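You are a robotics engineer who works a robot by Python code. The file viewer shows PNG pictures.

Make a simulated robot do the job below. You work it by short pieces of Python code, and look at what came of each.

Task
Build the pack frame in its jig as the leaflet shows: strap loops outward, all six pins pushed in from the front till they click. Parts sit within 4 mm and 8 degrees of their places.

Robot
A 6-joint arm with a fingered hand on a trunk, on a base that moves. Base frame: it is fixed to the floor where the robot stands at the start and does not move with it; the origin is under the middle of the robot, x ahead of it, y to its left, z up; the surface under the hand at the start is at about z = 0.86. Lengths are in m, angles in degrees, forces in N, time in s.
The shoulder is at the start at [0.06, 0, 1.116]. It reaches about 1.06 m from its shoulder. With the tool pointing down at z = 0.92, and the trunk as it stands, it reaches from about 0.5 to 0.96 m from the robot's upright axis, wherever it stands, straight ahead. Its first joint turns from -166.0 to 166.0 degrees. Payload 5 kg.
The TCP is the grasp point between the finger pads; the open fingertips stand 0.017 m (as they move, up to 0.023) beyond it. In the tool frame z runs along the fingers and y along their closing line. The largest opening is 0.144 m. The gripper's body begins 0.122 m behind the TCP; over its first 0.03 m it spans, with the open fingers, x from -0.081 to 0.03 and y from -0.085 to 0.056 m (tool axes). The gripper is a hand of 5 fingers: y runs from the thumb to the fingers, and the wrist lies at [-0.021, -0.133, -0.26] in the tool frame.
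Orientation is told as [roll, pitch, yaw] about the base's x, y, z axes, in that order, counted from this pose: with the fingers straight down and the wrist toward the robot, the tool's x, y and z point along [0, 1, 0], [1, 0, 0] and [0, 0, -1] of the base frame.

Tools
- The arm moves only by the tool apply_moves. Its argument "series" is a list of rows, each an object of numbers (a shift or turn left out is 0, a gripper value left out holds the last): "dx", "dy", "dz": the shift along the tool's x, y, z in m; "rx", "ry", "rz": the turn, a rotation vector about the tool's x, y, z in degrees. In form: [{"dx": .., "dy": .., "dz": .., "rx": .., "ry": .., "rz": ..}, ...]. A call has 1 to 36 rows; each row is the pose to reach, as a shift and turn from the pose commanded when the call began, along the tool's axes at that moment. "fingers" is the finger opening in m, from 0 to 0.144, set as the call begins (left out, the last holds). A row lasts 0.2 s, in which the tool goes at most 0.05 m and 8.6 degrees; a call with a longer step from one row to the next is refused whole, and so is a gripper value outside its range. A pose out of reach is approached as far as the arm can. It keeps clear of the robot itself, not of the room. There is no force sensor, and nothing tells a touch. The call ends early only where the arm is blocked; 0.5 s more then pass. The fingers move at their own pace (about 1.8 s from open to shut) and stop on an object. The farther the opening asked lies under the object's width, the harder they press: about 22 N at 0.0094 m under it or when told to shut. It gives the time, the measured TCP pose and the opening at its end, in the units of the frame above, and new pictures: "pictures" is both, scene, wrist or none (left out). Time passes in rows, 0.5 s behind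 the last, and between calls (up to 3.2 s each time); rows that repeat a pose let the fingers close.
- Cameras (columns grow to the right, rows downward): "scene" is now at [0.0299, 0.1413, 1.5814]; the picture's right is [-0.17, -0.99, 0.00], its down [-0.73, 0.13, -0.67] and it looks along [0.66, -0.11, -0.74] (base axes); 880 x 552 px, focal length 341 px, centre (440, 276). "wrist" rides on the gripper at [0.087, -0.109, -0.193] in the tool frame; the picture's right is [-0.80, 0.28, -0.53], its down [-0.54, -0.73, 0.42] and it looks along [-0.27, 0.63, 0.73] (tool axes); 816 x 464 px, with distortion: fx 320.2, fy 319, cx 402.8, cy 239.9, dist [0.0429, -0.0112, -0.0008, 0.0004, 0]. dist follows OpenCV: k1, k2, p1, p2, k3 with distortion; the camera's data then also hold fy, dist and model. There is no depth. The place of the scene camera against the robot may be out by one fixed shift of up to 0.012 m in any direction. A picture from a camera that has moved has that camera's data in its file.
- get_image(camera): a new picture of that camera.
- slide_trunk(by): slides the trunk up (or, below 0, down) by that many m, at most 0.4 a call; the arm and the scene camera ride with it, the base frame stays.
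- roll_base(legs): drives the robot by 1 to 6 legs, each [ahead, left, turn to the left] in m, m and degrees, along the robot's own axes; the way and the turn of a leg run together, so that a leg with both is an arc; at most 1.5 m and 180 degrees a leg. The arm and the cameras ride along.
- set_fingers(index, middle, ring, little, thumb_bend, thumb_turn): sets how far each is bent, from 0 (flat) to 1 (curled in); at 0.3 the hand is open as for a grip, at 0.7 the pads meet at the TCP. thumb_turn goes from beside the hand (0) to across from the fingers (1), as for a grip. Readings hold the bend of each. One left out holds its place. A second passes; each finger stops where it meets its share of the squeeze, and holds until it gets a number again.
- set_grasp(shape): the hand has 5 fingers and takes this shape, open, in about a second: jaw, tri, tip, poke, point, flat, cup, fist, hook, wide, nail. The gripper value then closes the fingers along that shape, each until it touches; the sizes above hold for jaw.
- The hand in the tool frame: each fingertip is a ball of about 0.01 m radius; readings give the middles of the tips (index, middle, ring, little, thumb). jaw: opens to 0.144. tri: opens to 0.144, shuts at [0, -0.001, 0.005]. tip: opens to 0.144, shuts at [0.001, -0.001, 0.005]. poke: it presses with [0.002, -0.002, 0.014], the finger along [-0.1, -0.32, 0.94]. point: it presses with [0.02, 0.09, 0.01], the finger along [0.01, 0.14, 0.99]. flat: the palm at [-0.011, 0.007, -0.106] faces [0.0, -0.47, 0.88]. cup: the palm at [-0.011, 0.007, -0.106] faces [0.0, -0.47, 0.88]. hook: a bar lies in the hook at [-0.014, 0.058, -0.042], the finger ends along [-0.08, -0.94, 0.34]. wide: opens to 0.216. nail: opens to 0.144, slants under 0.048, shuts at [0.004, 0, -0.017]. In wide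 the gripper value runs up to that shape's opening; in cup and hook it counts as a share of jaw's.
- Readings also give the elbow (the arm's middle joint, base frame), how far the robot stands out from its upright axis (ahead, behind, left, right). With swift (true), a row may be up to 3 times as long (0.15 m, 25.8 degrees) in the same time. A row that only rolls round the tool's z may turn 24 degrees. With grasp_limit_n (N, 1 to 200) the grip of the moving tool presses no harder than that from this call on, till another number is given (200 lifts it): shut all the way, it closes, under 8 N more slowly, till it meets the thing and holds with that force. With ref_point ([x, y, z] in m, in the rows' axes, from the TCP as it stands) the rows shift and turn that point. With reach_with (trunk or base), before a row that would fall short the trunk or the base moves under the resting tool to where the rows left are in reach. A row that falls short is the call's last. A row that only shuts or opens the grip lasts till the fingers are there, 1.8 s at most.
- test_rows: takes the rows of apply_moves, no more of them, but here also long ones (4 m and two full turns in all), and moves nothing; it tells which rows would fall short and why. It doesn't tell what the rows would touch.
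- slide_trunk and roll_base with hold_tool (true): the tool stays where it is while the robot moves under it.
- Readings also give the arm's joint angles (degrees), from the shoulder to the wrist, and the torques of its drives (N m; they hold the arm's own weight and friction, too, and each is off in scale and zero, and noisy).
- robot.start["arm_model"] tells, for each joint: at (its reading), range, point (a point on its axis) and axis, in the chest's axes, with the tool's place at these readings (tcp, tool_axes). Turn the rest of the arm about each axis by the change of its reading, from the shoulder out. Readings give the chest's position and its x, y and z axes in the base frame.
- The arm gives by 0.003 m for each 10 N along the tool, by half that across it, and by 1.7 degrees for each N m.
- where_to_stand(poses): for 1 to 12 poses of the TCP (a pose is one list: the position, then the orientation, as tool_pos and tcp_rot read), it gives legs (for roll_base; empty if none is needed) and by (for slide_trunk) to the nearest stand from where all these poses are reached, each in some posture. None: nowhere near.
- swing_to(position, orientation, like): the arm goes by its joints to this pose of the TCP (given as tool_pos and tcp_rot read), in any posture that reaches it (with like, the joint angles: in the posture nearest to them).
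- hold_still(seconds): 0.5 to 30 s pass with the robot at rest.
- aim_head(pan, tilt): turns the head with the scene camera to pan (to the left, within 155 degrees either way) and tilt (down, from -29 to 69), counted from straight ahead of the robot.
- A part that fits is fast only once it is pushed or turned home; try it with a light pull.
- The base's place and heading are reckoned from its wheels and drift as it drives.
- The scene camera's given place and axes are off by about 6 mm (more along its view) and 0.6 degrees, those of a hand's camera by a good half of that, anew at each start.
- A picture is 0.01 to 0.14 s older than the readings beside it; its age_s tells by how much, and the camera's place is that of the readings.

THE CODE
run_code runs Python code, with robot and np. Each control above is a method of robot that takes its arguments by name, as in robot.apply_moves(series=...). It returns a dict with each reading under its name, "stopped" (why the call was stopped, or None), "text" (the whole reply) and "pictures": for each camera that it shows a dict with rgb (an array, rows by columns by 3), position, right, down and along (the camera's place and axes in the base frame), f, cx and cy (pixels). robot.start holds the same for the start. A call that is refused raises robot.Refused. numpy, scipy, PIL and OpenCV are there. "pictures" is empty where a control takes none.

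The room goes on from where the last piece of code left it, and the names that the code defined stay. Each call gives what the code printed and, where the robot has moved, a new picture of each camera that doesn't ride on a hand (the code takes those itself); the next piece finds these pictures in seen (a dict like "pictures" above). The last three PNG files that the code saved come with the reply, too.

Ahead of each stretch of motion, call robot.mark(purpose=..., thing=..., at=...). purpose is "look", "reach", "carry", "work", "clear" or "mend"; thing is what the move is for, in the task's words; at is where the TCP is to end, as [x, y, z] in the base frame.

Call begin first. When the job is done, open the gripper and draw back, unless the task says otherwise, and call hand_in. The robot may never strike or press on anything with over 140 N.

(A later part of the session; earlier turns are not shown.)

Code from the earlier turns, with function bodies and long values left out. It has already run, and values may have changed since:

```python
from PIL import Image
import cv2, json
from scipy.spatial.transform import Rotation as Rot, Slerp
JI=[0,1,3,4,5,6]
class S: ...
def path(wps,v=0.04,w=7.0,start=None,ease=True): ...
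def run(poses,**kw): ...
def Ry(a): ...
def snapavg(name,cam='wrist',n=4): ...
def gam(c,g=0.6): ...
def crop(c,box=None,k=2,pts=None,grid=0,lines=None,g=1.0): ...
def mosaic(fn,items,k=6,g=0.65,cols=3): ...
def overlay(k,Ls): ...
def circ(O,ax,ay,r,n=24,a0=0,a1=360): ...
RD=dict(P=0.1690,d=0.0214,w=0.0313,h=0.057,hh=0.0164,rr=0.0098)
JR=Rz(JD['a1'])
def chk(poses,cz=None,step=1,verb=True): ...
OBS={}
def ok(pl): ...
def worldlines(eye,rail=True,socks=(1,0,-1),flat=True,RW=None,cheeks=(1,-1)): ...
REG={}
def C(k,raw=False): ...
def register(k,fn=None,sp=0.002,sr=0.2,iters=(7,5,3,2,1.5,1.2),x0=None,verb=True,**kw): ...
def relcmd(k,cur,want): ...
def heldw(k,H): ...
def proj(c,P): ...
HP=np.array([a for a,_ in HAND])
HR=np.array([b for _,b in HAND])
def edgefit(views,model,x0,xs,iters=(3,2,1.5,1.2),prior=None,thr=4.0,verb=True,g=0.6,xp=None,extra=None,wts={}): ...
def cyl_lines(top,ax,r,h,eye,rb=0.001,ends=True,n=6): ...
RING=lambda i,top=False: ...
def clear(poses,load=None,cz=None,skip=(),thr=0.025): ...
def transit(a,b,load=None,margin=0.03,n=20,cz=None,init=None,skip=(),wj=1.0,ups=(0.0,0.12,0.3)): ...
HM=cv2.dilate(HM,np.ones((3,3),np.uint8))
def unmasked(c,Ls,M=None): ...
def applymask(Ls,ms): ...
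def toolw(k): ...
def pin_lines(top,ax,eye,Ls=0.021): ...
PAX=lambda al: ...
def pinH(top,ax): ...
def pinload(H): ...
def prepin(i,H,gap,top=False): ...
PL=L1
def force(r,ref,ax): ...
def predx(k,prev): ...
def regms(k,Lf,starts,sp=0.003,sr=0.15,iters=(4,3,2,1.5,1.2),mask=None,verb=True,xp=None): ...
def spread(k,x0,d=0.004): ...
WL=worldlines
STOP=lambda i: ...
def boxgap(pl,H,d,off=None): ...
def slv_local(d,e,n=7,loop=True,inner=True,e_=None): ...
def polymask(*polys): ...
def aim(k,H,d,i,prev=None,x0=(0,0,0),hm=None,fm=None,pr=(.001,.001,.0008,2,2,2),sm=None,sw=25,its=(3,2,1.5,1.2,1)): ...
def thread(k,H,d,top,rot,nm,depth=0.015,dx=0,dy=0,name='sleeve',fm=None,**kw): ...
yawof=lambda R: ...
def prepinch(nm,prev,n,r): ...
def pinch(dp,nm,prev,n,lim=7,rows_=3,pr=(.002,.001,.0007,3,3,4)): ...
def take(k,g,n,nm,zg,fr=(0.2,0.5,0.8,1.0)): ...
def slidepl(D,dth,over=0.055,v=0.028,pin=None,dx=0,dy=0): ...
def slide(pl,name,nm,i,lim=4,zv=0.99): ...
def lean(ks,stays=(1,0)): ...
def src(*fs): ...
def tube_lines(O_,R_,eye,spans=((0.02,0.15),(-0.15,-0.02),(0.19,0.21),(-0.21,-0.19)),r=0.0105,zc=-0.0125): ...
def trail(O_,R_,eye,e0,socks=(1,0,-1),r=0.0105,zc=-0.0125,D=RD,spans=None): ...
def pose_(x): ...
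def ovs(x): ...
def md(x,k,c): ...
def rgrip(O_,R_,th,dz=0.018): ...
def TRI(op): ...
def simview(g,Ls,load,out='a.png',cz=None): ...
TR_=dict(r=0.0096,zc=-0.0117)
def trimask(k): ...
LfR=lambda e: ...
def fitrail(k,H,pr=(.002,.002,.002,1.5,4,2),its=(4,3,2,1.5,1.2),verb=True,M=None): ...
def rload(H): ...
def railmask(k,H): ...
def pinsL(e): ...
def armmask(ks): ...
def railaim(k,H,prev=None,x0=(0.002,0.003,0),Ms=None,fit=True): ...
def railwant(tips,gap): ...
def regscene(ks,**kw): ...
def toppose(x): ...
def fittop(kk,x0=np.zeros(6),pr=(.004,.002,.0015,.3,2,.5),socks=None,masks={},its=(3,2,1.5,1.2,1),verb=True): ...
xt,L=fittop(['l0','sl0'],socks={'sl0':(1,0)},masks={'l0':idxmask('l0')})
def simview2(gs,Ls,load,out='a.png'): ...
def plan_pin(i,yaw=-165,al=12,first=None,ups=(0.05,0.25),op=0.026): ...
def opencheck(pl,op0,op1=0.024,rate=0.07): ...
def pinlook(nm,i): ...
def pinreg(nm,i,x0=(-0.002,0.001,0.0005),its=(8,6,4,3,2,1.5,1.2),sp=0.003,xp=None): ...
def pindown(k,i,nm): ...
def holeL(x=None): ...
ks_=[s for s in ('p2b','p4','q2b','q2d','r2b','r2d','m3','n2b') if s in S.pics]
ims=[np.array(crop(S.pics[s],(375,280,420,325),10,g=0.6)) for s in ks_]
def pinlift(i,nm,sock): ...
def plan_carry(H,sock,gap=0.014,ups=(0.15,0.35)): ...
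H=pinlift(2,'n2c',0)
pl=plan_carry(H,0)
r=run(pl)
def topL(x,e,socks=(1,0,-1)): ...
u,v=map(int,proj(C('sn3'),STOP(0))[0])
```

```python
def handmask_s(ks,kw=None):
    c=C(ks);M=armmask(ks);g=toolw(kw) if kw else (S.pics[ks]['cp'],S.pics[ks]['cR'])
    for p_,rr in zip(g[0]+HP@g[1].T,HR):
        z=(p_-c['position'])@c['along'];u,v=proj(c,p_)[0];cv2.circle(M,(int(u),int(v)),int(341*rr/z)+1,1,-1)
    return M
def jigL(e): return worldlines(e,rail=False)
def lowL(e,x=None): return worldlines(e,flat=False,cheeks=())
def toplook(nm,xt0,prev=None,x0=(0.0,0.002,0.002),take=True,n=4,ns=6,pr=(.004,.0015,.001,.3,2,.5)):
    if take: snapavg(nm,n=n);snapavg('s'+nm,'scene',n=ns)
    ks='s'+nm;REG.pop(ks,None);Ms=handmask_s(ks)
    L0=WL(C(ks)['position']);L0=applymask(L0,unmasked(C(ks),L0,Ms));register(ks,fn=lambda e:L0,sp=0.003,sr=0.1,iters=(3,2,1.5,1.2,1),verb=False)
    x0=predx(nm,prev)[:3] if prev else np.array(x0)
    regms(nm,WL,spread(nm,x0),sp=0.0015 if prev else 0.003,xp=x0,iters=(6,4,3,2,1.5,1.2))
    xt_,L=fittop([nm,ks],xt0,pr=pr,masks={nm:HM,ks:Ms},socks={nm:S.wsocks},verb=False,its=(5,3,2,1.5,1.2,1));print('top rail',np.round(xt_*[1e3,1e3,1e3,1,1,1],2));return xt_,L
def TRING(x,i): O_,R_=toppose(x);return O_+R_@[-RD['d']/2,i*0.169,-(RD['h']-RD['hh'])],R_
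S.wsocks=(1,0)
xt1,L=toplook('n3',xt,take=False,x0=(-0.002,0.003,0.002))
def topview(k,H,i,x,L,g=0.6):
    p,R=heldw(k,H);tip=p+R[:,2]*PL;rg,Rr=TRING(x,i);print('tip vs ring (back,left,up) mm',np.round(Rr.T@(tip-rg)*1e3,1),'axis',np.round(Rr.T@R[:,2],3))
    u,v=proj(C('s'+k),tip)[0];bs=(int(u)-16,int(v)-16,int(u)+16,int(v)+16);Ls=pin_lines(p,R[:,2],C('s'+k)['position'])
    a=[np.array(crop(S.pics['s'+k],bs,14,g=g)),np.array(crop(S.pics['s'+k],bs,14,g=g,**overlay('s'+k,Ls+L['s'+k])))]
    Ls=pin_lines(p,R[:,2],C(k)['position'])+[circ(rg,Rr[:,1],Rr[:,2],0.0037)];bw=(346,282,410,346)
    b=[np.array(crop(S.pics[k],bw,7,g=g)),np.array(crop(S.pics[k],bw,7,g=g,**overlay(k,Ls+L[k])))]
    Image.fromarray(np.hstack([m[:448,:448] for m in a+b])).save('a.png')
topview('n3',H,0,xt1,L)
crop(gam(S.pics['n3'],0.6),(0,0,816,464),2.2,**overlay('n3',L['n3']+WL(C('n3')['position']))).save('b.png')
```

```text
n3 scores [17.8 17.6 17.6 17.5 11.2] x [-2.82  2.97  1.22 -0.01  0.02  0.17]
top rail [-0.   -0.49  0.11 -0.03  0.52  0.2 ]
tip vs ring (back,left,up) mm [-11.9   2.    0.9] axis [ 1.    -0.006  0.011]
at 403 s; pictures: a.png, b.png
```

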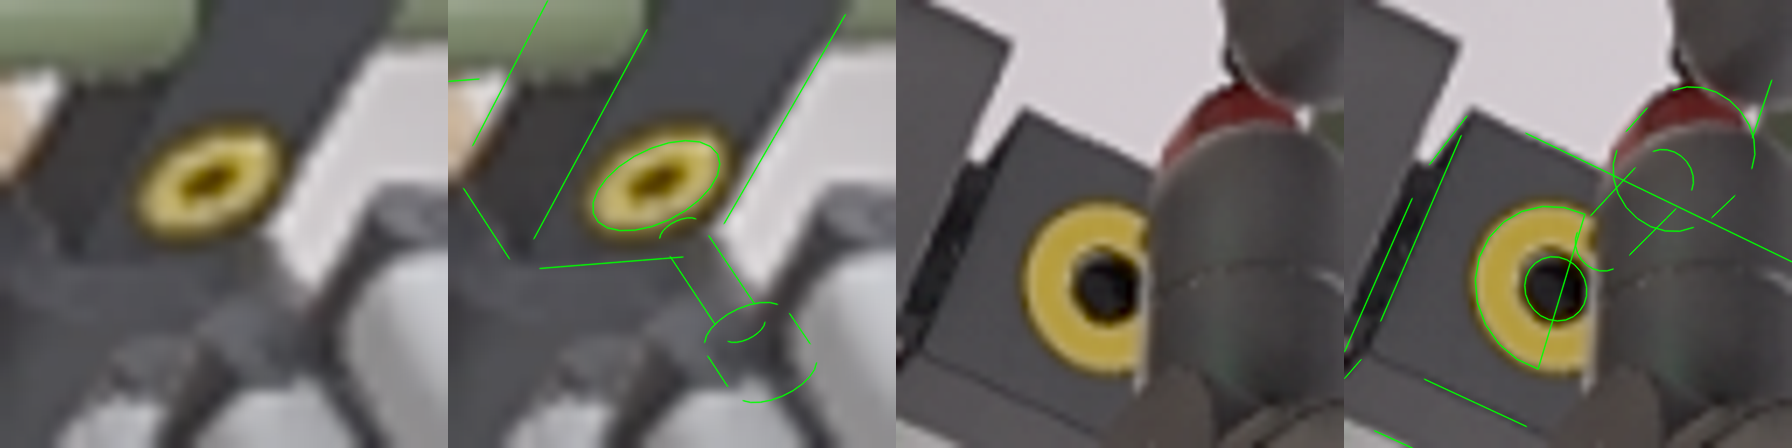

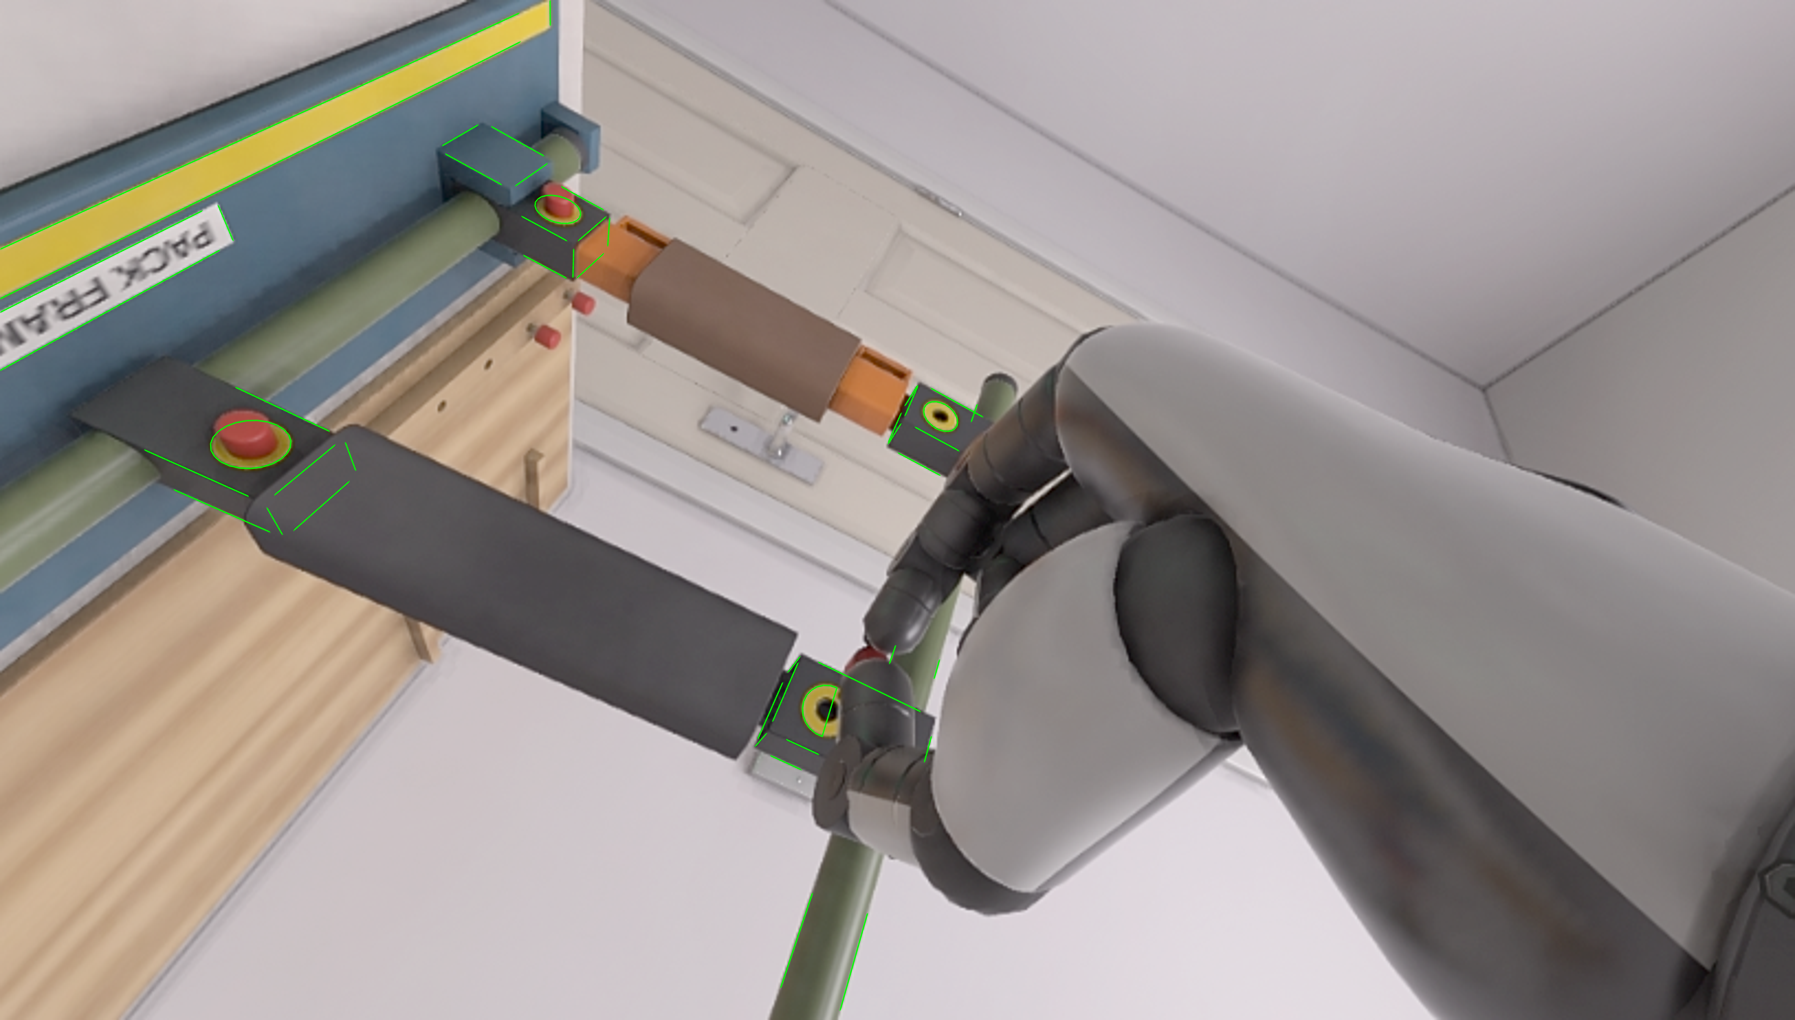

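```python
def moreavg(k,n):
    cam='wrist' if 'dist' in S.pics[k] else 'scene';fr=[robot.get_image(camera=cam)['pictures'][cam]['rgb'].astype(float) for _ in range(n)]
    S.pics[k]['rgb']=np.mean(fr+[S.pics[k]['rgb'].astype(float)]*4,0).round().astype(np.uint8)
moreavg('sn3',8);moreavg('n3',6)
def stretch(k,lo,hi):
    c=dict(S.pics[k]);c['rgb']=(np.clip((c['rgb'].astype(float)-lo)/(hi-lo),0,1)**0.8*255).astype(np.uint8);return c
def tipzoom(k,H,i,x):
    p,R=heldw(k,H);tip=p+R[:,2]*PL;rg,Rr=TRING(x,i);print('tip vs ring (back,left,up) mm',np.round(Rr.T@(tip-rg)*1e3,1),'axis',np.round(Rr.T@R[:,2],3))
    u,v=proj(C('s'+k),tip)[0];bs=(int(u)-8,int(v)-7,int(u)+12,int(v)+13);Ls=pin_lines(p,R[:,2],C('s'+k)['position']);cs=stretch('s'+k,30,150)
    a=[np.array(crop(cs,bs,30)),np.array(crop(cs,bs,30,**overlay('s'+k,Ls)))]
    Ls=pin_lines(p,R[:,2],C(k)['position'])+[circ(rg,Rr[:,1],Rr[:,2],0.0037)];bw=(366,290,406,330);cw=stretch(k,10,190)
    b=[np.array(crop(cw,bw,15)),np.array(crop(cw,bw,15,**overlay(k,Ls)))]
    Image.fromarray(np.vstack([np.hstack([m[:600,:600] for m in a]),np.hstack([m[:600,:600] for m in b])])).save('a.png')
tipzoom('n3',H,0,xt1)
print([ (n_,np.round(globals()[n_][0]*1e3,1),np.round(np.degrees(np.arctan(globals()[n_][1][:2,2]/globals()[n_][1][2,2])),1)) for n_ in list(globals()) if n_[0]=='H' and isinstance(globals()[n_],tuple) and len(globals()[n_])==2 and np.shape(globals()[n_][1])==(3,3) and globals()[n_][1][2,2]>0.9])
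```

```text
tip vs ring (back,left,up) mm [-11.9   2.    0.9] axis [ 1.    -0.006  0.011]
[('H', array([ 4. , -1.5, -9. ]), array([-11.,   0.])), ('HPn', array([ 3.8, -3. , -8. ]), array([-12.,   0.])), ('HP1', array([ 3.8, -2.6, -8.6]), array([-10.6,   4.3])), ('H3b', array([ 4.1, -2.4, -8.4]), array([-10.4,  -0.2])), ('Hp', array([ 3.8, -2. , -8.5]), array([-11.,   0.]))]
at 403 s; pictures: a.png
```

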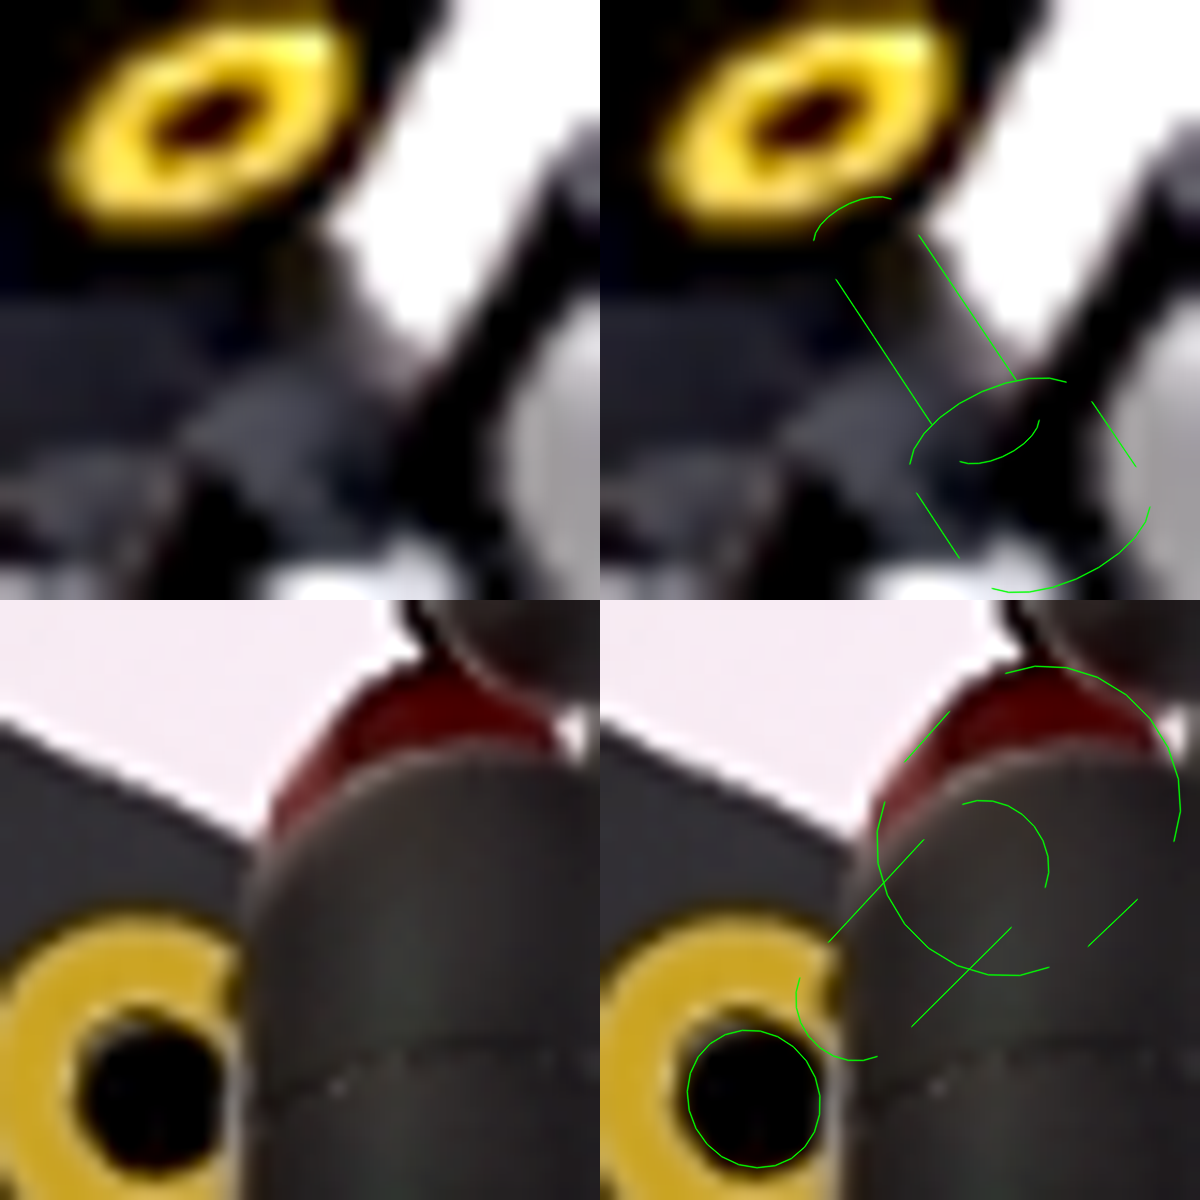

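```python
def mkH(top,ax_,ay_): return pinH(np.array(top)*1e-3,[np.tan(np.radians(ax_)),np.tan(np.radians(ay_)),1])
H=mkH([4.3,-1.5,-9.0],-12.5,-0.7)
def tcmd(k,H,i,x,gap,dy=0,dz=0,dp=0):
    """command that puts the tip gap before the ring, the pin along the hole (dp: extra nose-down degrees)"""
    p,R=heldw(k,H);rg,Rr=TRING(x,i);z=Rr@Ry(dp)@[1,0,0];v=np.cross(R[:,2],z);D=Rot.from_rotvec(v/np.linalg.norm(v)*np.arcsin(np.linalg.norm(v))).as_matrix()
    return relcmd(k,(p,R),(rg-z*(PL+gap)+JR@[0,dy,dz],D@R))
cm=tcmd('n3',H,0,xt1,0.003);print(np.round(JR.T@(cm[0]-S.p)*1e3,1),np.round(Rot.from_matrix(cm[1]@S.R.T).as_rotvec(degrees=True),2))
r=run(path([cm],v=0.004,w=3,ease=False));ref=r
xt2,L=toplook('n4',xt1,prev='n3',n=6,ns=8);tipzoom('n4',H,0,xt2)
```

```text
[ 9.  -1.9 -0.7] [0.17 2.13 1.01]
t 404.0 stop None pos [0.5891 0.2983 1.1245] rpy [-76.9, 0.2, 86.3] err mm [ 1.3 -2.5  3.8] deg [-0.22 -0.02 -0.15] open 0.0041 q [70.9, 26.7, 0.0, 109.4, 34.0, 113.7, 102.2] tq [-1.36, -25.31, -0.24, -12.31, 2.02, 3.71, 0.0]
n4 scores [18.  18.  18.  18.  17.9] x [-0.33  2.22  0.35 -0.02 -0.02  0.08]
top rail [ 0.76 -1.1  -0.49  0.01  0.69  0.17]
tip vs ring (back,left,up) mm [-3.2  1.1 -1.2] axis [ 1.     0.001 -0.001]
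at 404 s; pictures: scene, a.png
```

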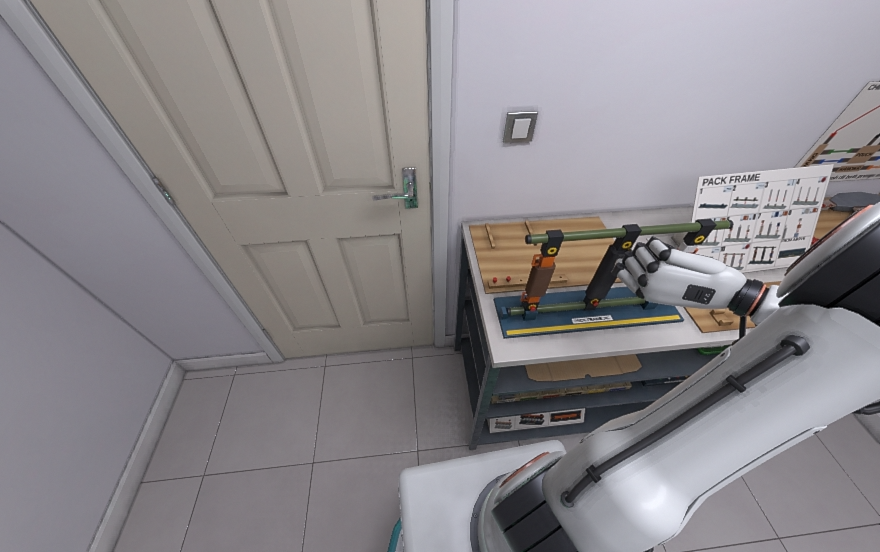

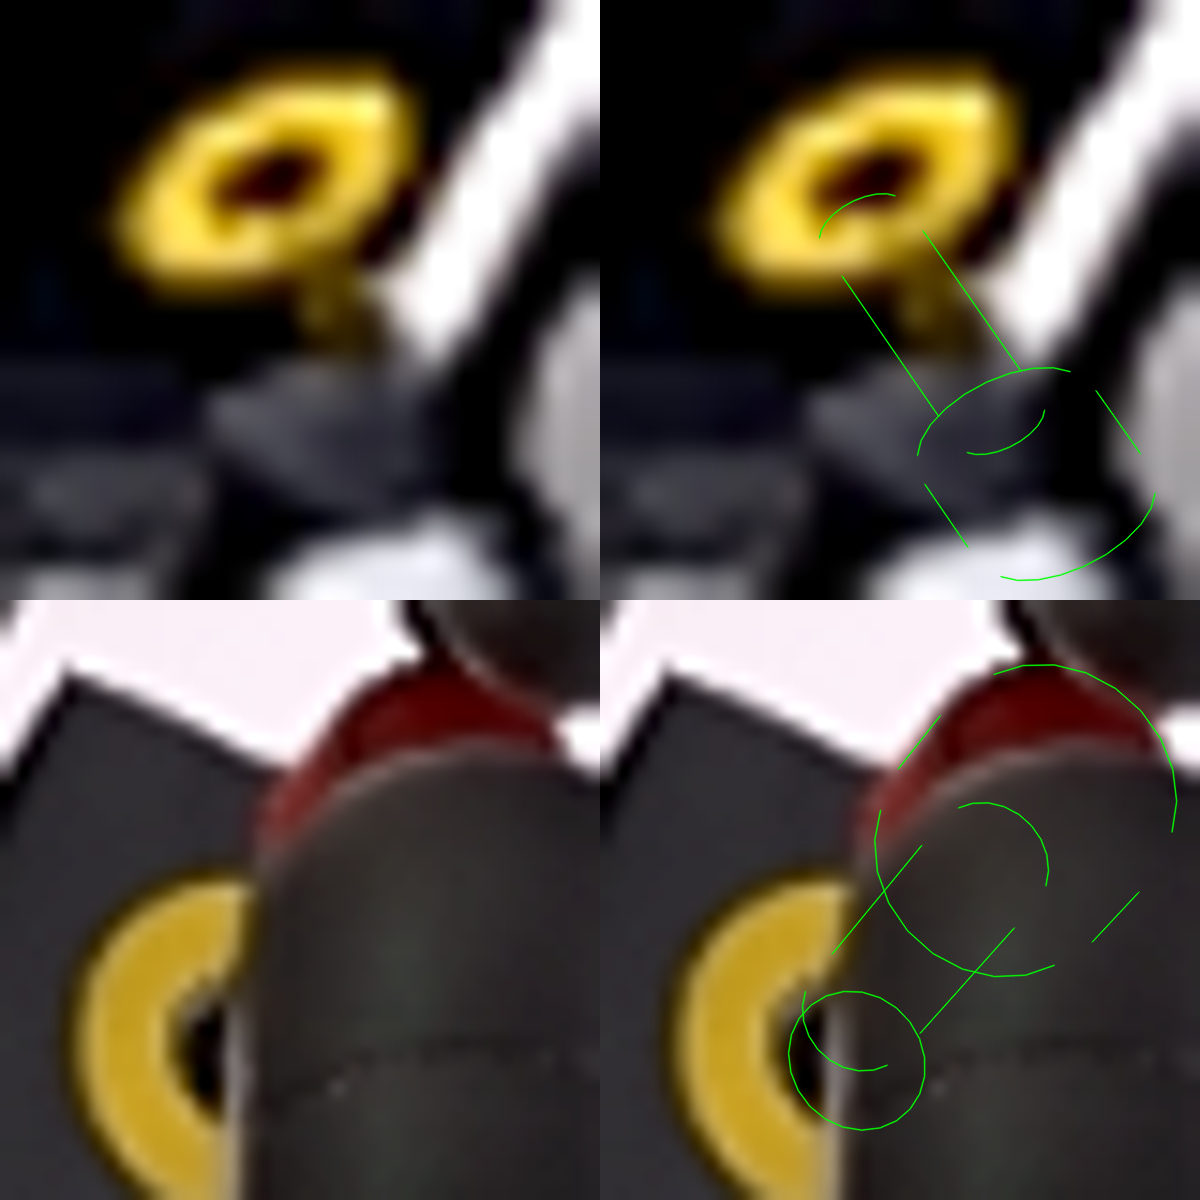

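```python
print(S.last['time_s'],S.last['tool_pos'],S.p)
ax=JR[:,0];cm=tcmd('n4',H,0,xt2,0.0032,dz=-0.0003);print(np.round(JR.T@(cm[0]-S.p)*1e3,1),np.round(Rot.from_matrix(cm[1]@S.R.T).as_rotvec(degrees=True),2))
assert np.linalg.norm(cm[0]-S.p)<0.003
robot.mark(purpose='work',thing='pin',at=(cm[0]+ax*0.036).tolist())
r=run([(cm[0]+ax*d,cm[1]) for d in(0.001,0.0032,0.0065,0.0112)]);print('F %.1f'%force(r,ref,ax)[0],r['fingertips'][::4])
xt3,L=toplook('n5',xt2,prev='n4',n=4,ns=6,pr=(.008,.0015,.001,.3,3,.5));tipzoom('n5',H,0,xt3)
```

```text
404.0 [0.5891, 0.2983, 1.1245] [0.5878 0.3008 1.1207]
[ 0.  -1.   0.9] [-0.01 -0.06 -0.07]
t 405.3 stop None pos [0.6005 0.2986 1.1249] rpy [-77.0, 0.2, 86.3] err mm [ 1.6 -0.3  3.3] deg [-0.22 -0.07 -0.08] open 0.0041 q [69.7, 27.2, 0.0, 108.6, 35.4, 112.8, 103.3] tq [-1.05, -26.66, 0.12, -12.33, 2.17, 3.75, -0.02]
F 0.1 [[0.0052, 0.012, -0.0165], [0.0043, -0.0156, -0.0178]]
n5 scores [17.6 17.4 17.4 17.3 17.2] x [-0.6   1.72 -0.13  0.04  0.01  0.11]
top rail [ 3.48 -1.19 -0.55  0.01  1.3   0.05]
tip vs ring (back,left,up) mm [ 5.   1.3 -0.7] axis [1.    0.004 0.012]
at 405 s; pictures: scene, a.png
```

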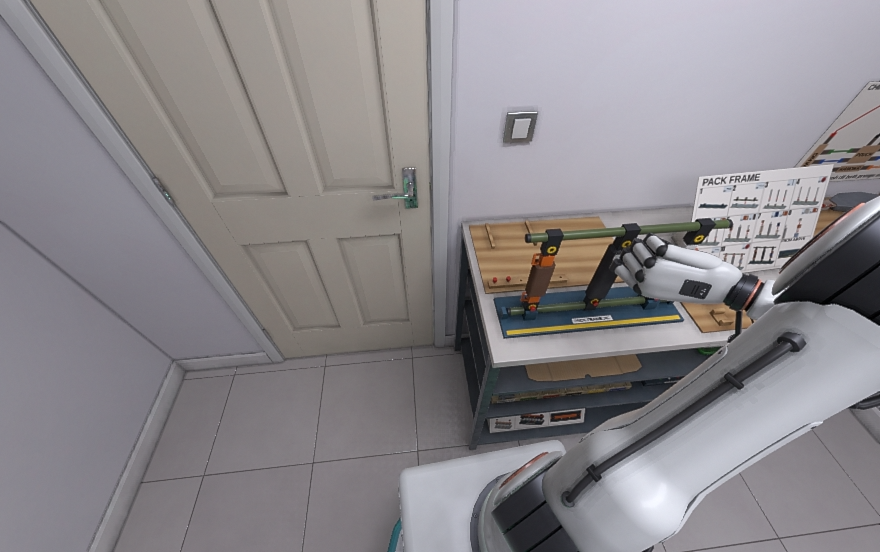

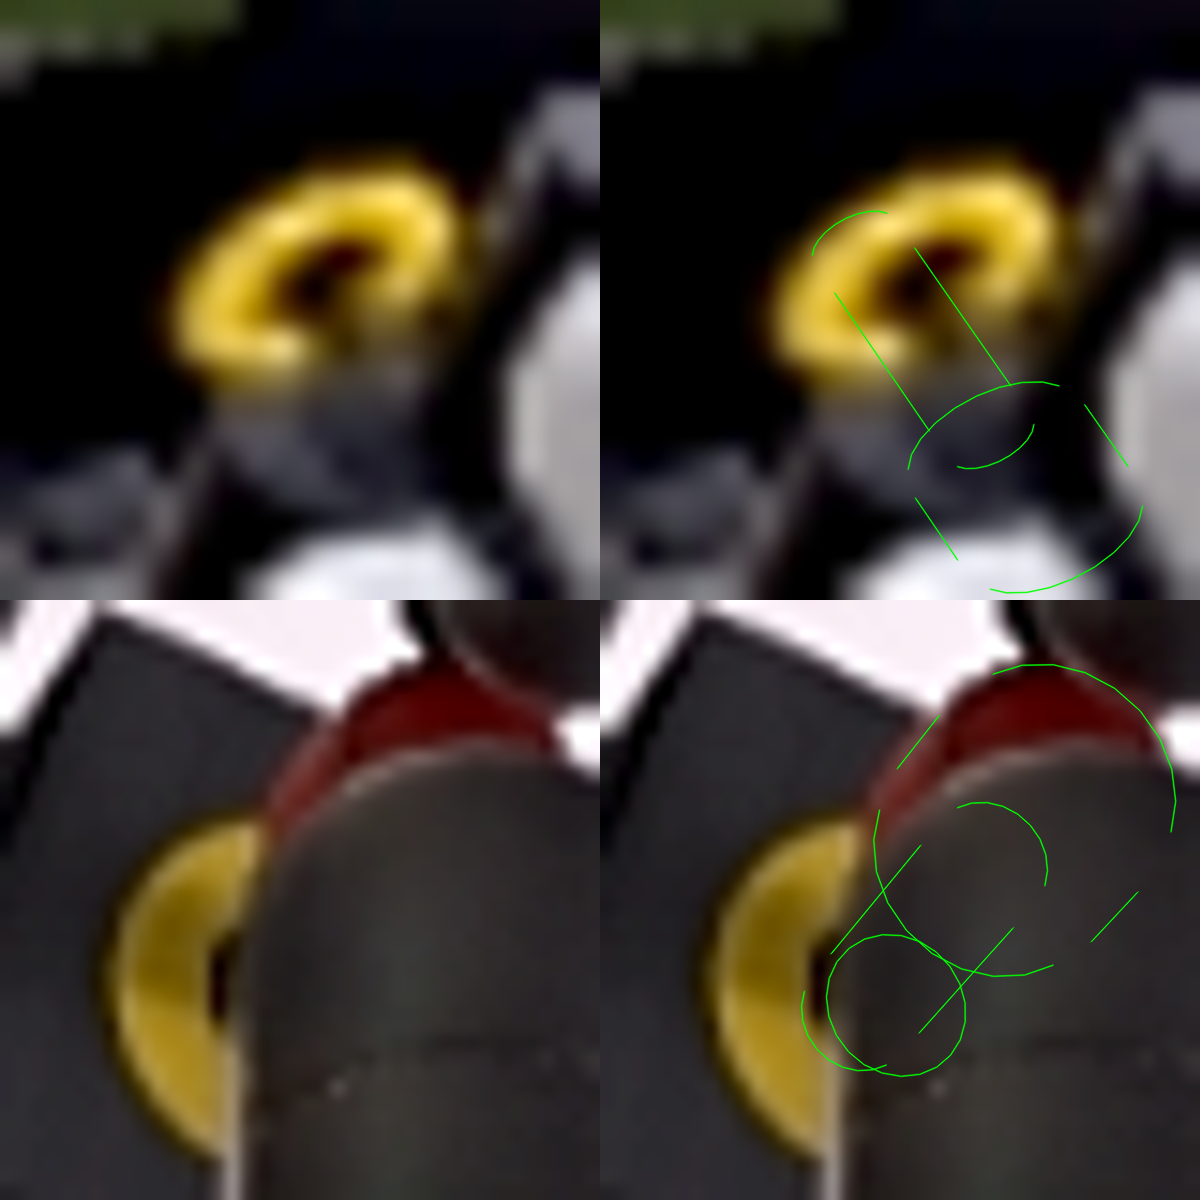

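```python
def ringloc(k,i,x,verb=True):
    """ring centre as the wrist camera alone sees it, in the plane of the fitted face"""
    c=C(k);rg,Rr=TRING(x,i);O_=rg-Rr[:,0]*0.0003;L0=[circ(O_,Rr[:,1],Rr[:,2],RD['rr'],60)];ms=unmasked(c,L0,HM)
    md=lambda z,k_,c_:applymask([circ(O_+Rr@[0,z[0],z[1]],Rr[:,1],Rr[:,2],z[2],60)],ms)
    z=edgefit([k],md,[0,0,RD['rr']],[.001]*3,iters=(2,1.5,1.2),prior=[.002,.002,.0002],g=0.9,verb=False)
    if verb: print(k,'ring off',np.round(z*1e3,2))
    return z
for k_,x_ in(('n3',xt1),('n4',xt2),('n5',xt3)): ringloc(k_,0,x_)
u,v=map(int,proj(C('n3'),TRING(xt1,0)[0])[0]);a=np.array(crop(stretch('n3',0,70),(u-10,v-10,u+10,v+10),30))
u,v=map(int,proj(C('n3'),TRING(xt1,1)[0])[0]);b=np.array(crop(stretch('n3',0,90),(u-10,v-10,u+10,v+10),30))
u,v=map(int,proj(C('r2d'),RING(1))[0]);c_=np.array(crop(stretch('r2d',0,70),(u-10,v-10,u+10,v+10),30))
Image.fromarray(np.hstack([a,b,c_])).save('a.png')
```

```text
n3 ring off [ 0.06 -0.12  9.54]
n4 ring off [ 0.16 -0.02  9.55]
n5 ring off [ 0.15 -0.1   9.56]
at 405 s; pictures: a.png
```

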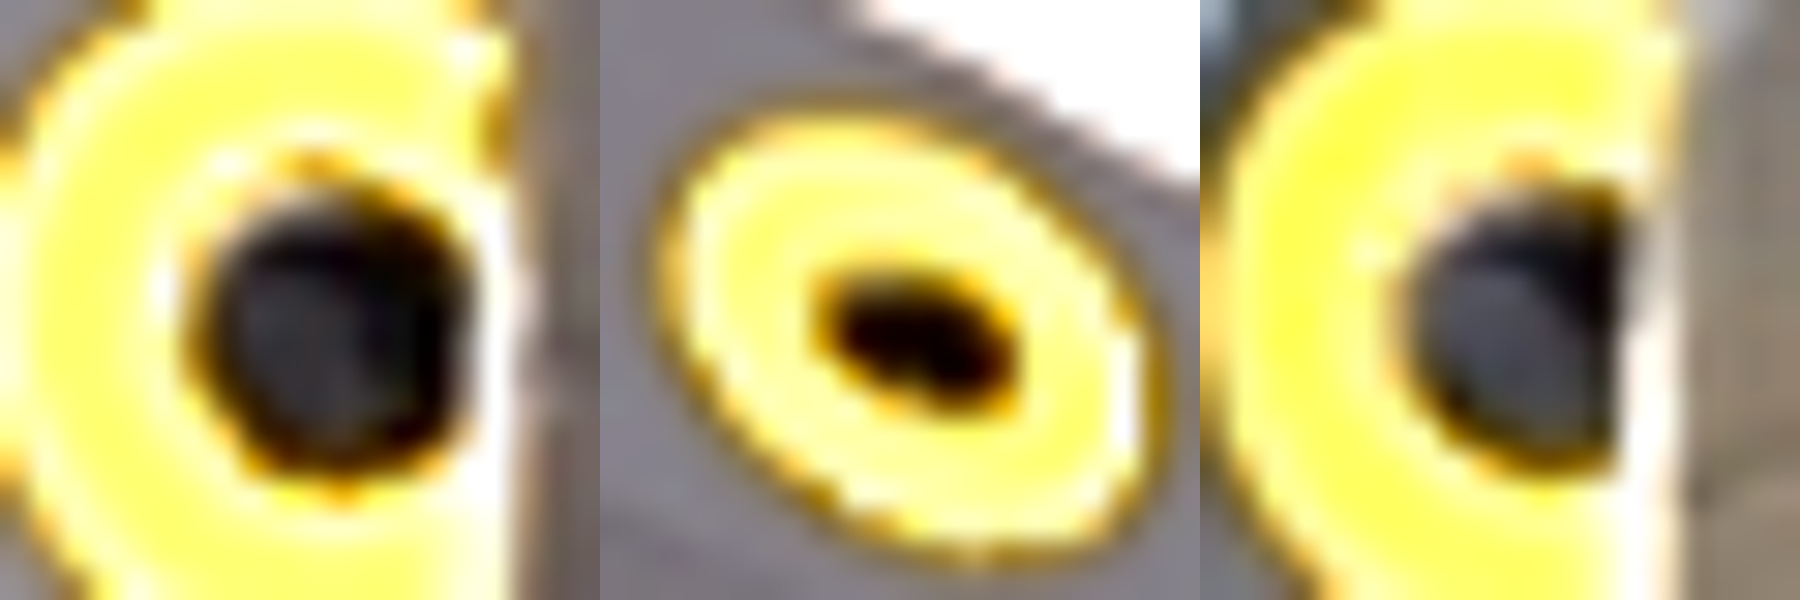

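```python
cm=tcmd('n5',H,0,xt3,-0.005,dy=0.0002,dz=0.0002,dp=1.0);print(np.round(JR.T@(cm[0]-S.p)*1e3,1),np.round(Rot.from_matrix(cm[1]@S.R.T).as_rotvec(degrees=True),2))
def glide(cm,D,n,**kw):
    p0,R0c=S.p.copy(),S.R.copy();rv=Rot.from_matrix(R0c.T@cm[1]).as_rotvec();fs=np.arange(1,n+1)/n
    return run([(p0+(cm[0]-p0)*min(1,2*f)+ax*D*f,R0c@Rot.from_rotvec(rv*min(1,1.5*f)).as_matrix()) for f in fs],**kw)
r=glide(cm,0.012,4,fingers=0.0,grasp_limit_n=18);print('F %.1f'%force(r,ref,ax)[0],r['fingertips'][::4])
xt4,L=toplook('n6',xt3+[0.006,0,0,0,1.2,0],prev='n5',n=4,ns=6,pr=(.008,.0015,.001,.3,3,.5));tipzoom('n6',H,0,xt4)
u,v=map(int,proj(C('sn6'),STOP(0))[0]);crop(gam(S.pics['sn6'],0.7),(u-130,v-30,u+100,v+100),8,**overlay('sn6',L['sn6'])).save('b.png')
```

```text
[ 0.1 -1.1  1.5] [ 0.12  1.67 -0.21]
t 406.3 stop None pos [0.6129 0.295  1.127 ] rpy [-75.6, -0.1, 85.8] err mm [ 2.1 -1.8  4. ] deg [ 0.04 -0.36 -0.37] open 0.0025 q [68.4, 27.2, 0.0, 107.3, 36.9, 110.8, 107.0] tq [-1.03, -26.64, -0.04, -13.16, 2.11, 3.69, -0.11]
F 0.6 [[0.005, 0.0119, -0.015], [0.0034, -0.015, -0.0177]]
n6 scores [15.7 15.7 15.7 15.7 15.7] x [-1.28  2.5   0.43 -0.04  0.01  0.02]
top rail [14.93 -3.54  0.06 -0.01  3.67 -0.09]
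tip vs ring (back,left,up) mm [7.4 1.7 0.2] axis [ 1.    -0.003  0.029]
at 406 s; pictures: scene, a.png, b.png
```

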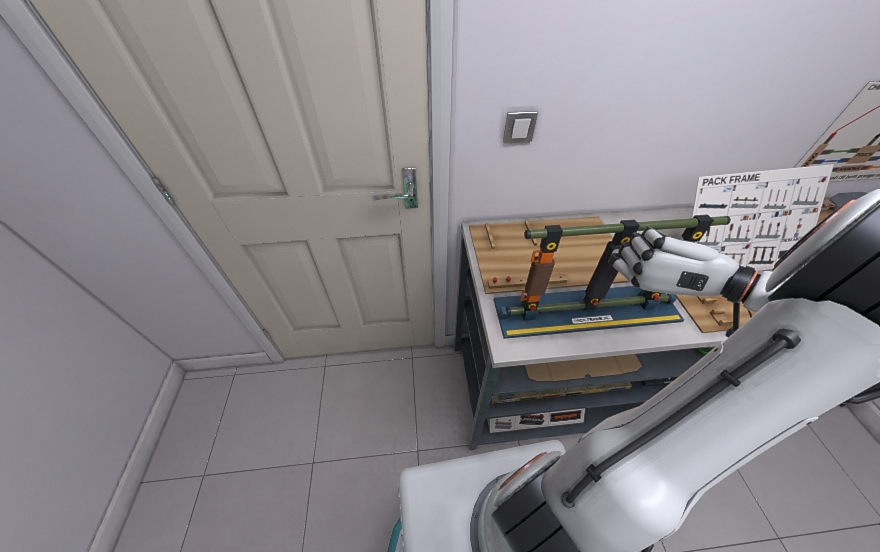

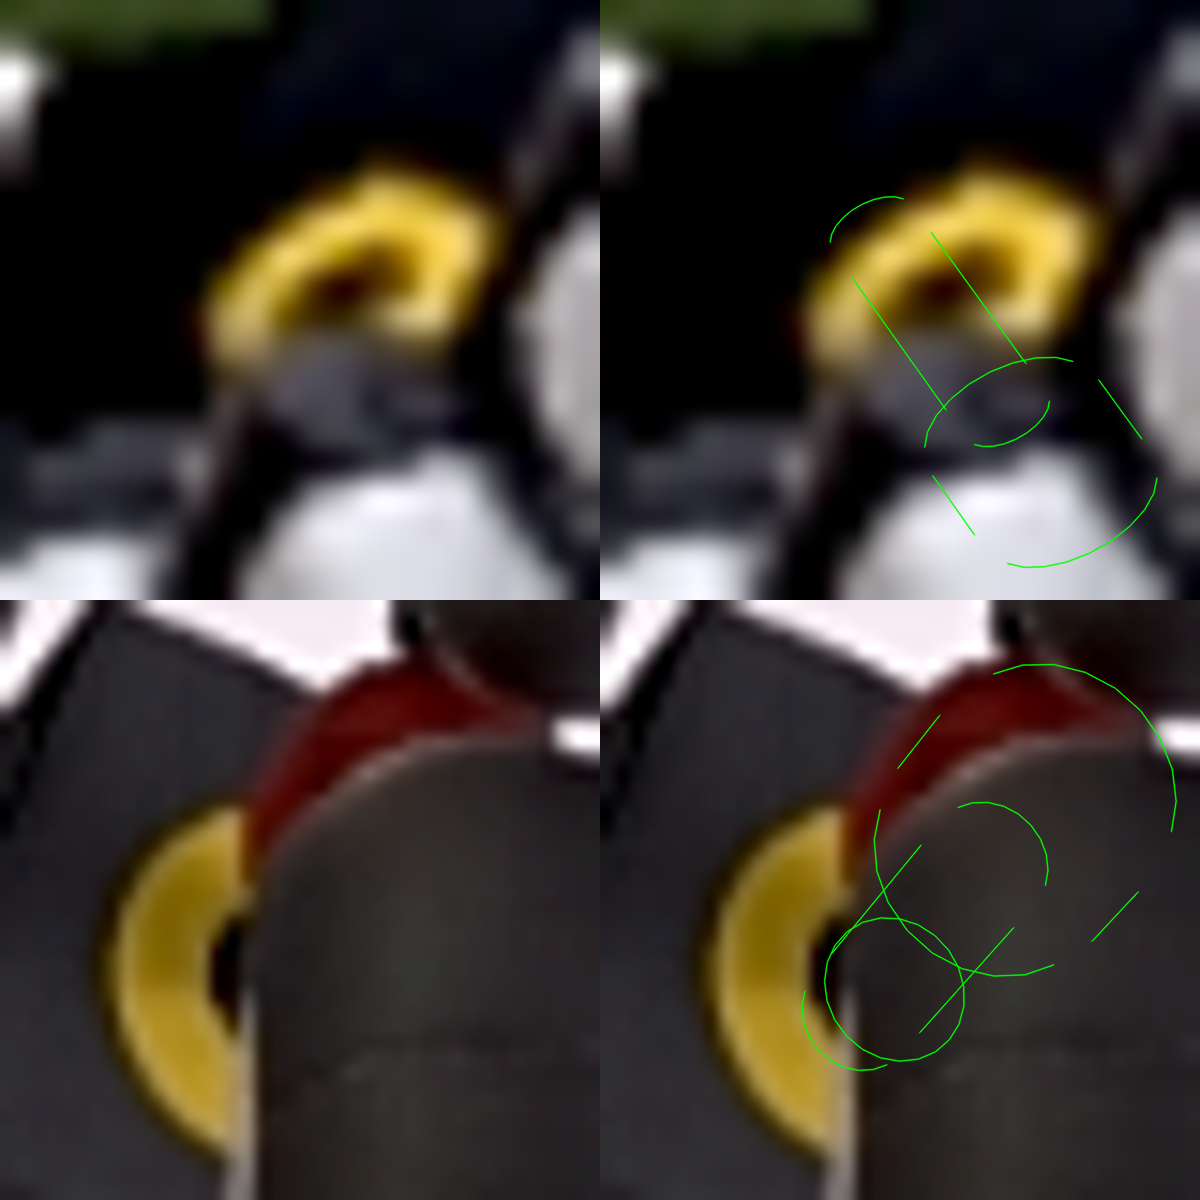

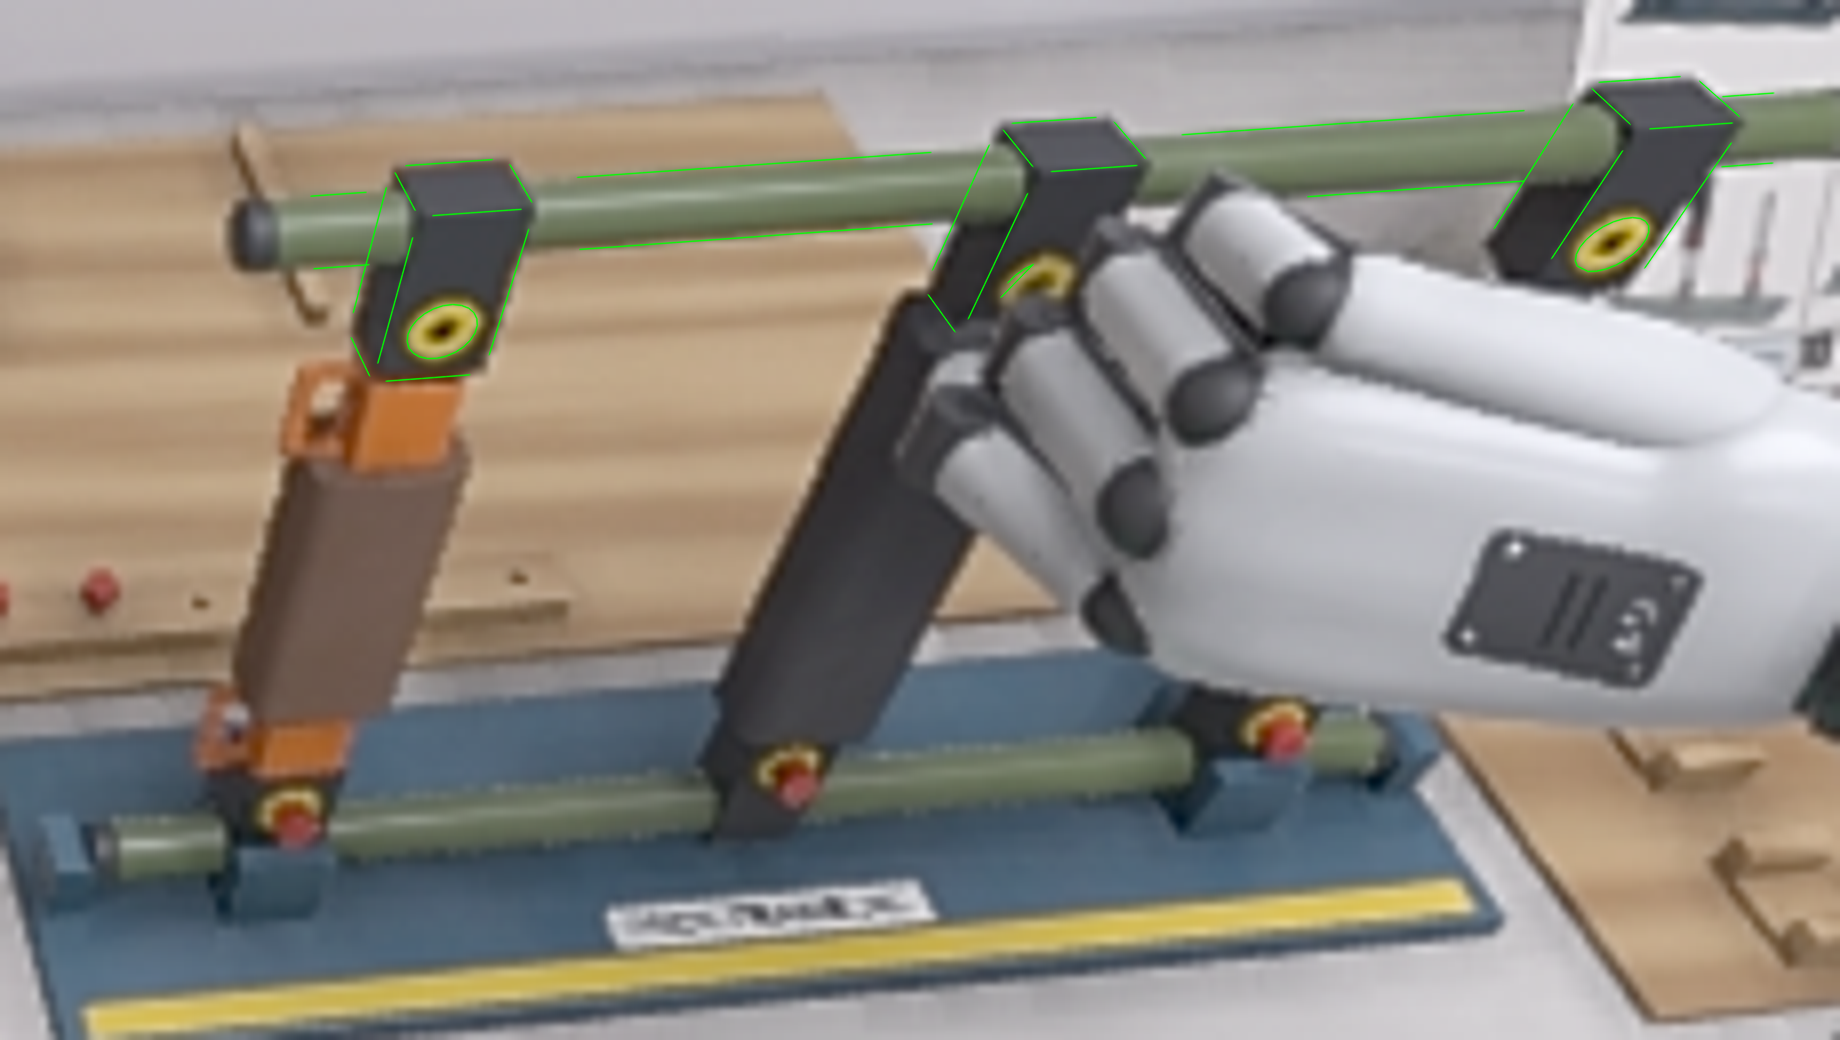

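```python
def headfit(k,i,x,x0=(0.024,0,0,0,0),pr=(0.003,6,4,0.0004,0.0004),verb=True):
    """pin through the ring: distance of the head's top, nose-down and nose-left angle against the hole"""
    cw=C(k);RG,Rr=TRING(x,i)
    def mk(z): a=Rr@np.array([1,np.tan(np.radians(z[2])),-np.tan(np.radians(z[1]))]);a/=np.linalg.norm(a);return RG+Rr@[0,z[3],z[4]]-a*z[0],a
    def ls(z):
        t,a=mk(z);L=cyl_lines(t,a,0.0062,0.0102,cw['position'],n=8);return [np.vstack([np.linspace(l[j],l[j+1],3)[:2] for j in range(len(l)-1)]) for l in L]
    tp_,tR_=toolw(k);ft=np.array(S.pics[k]['rd']['fingertips']);M=np.zeros((464,816),np.uint8)
    f=proj(cw,tp_+tR_@ft[4])[0];cv2.circle(M,(int(round(f[0])),int(round(f[1]))),17,1,-1);M[int(f[1]):,int(f[0])-17:int(f[0])+17]=1
    f=proj(cw,tp_+tR_@ft[0])[0];cv2.circle(M,(int(round(f[0])),int(round(f[1]))),14,1,-1)
    ms=unmasked(cw,ls(np.array(x0)),M)
    ex=lambda z:[((tR_.T@(mk(z)[0]-tp_))[2]+0.009)/0.001,((tR_.T@(mk(z)[0]-tp_))[1]-(ft[0,1]+ft[4,1])/2-0.0003)/0.0008]
    z=edgefit([k],lambda z,k_,c_:applymask(ls(z),ms),x0,[.001,.5,.5,.001,.001],iters=(3,2,1.5,1.2,1),prior=pr,g=0.7,thr=3,extra=ex,verb=False)
    t,a=mk(z);Hn=pinH(tR_.T@(t-tp_),tR_.T@a)
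    if verb: print(k,'depth %.1f nose down %.1f left %.1f off'%((PL-z[0])*1e3,z[1],z[2]),np.round(z[3:]*1e3,1),'head in tool',np.round(Hn[0]*1e3,1),'angles',np.round(np.degrees(np.arctan(Hn[1][:2,2]/Hn[1][2,2])),1))
    return z,Hn,applymask(ls(z),ms)
ims=[]
for k_,x_ in(('n5',xt3),('n6',xt4)):
    z,Hn,Lh=headfit(k_,0,x_);ims.append(np.array(crop(stretch(k_,5,150),(366,284,412,330),19,**overlay(k_,Lh))))
Image.fromarray(np.hstack(ims)).save('a.png')
```

```text
n5 depth 5.8 nose down 3.2 left -1.8 off [0. 0.] head in tool [ 1.7 -1.9 -8.7] angles [-8.6 -2.7]
n6 depth 7.4 nose down 5.1 left -4.2 off [0.1 0.1] head in tool [ 1.5 -1.5 -9.4] angles [-5.7 -4.7]
at 406 s; pictures: a.png
```

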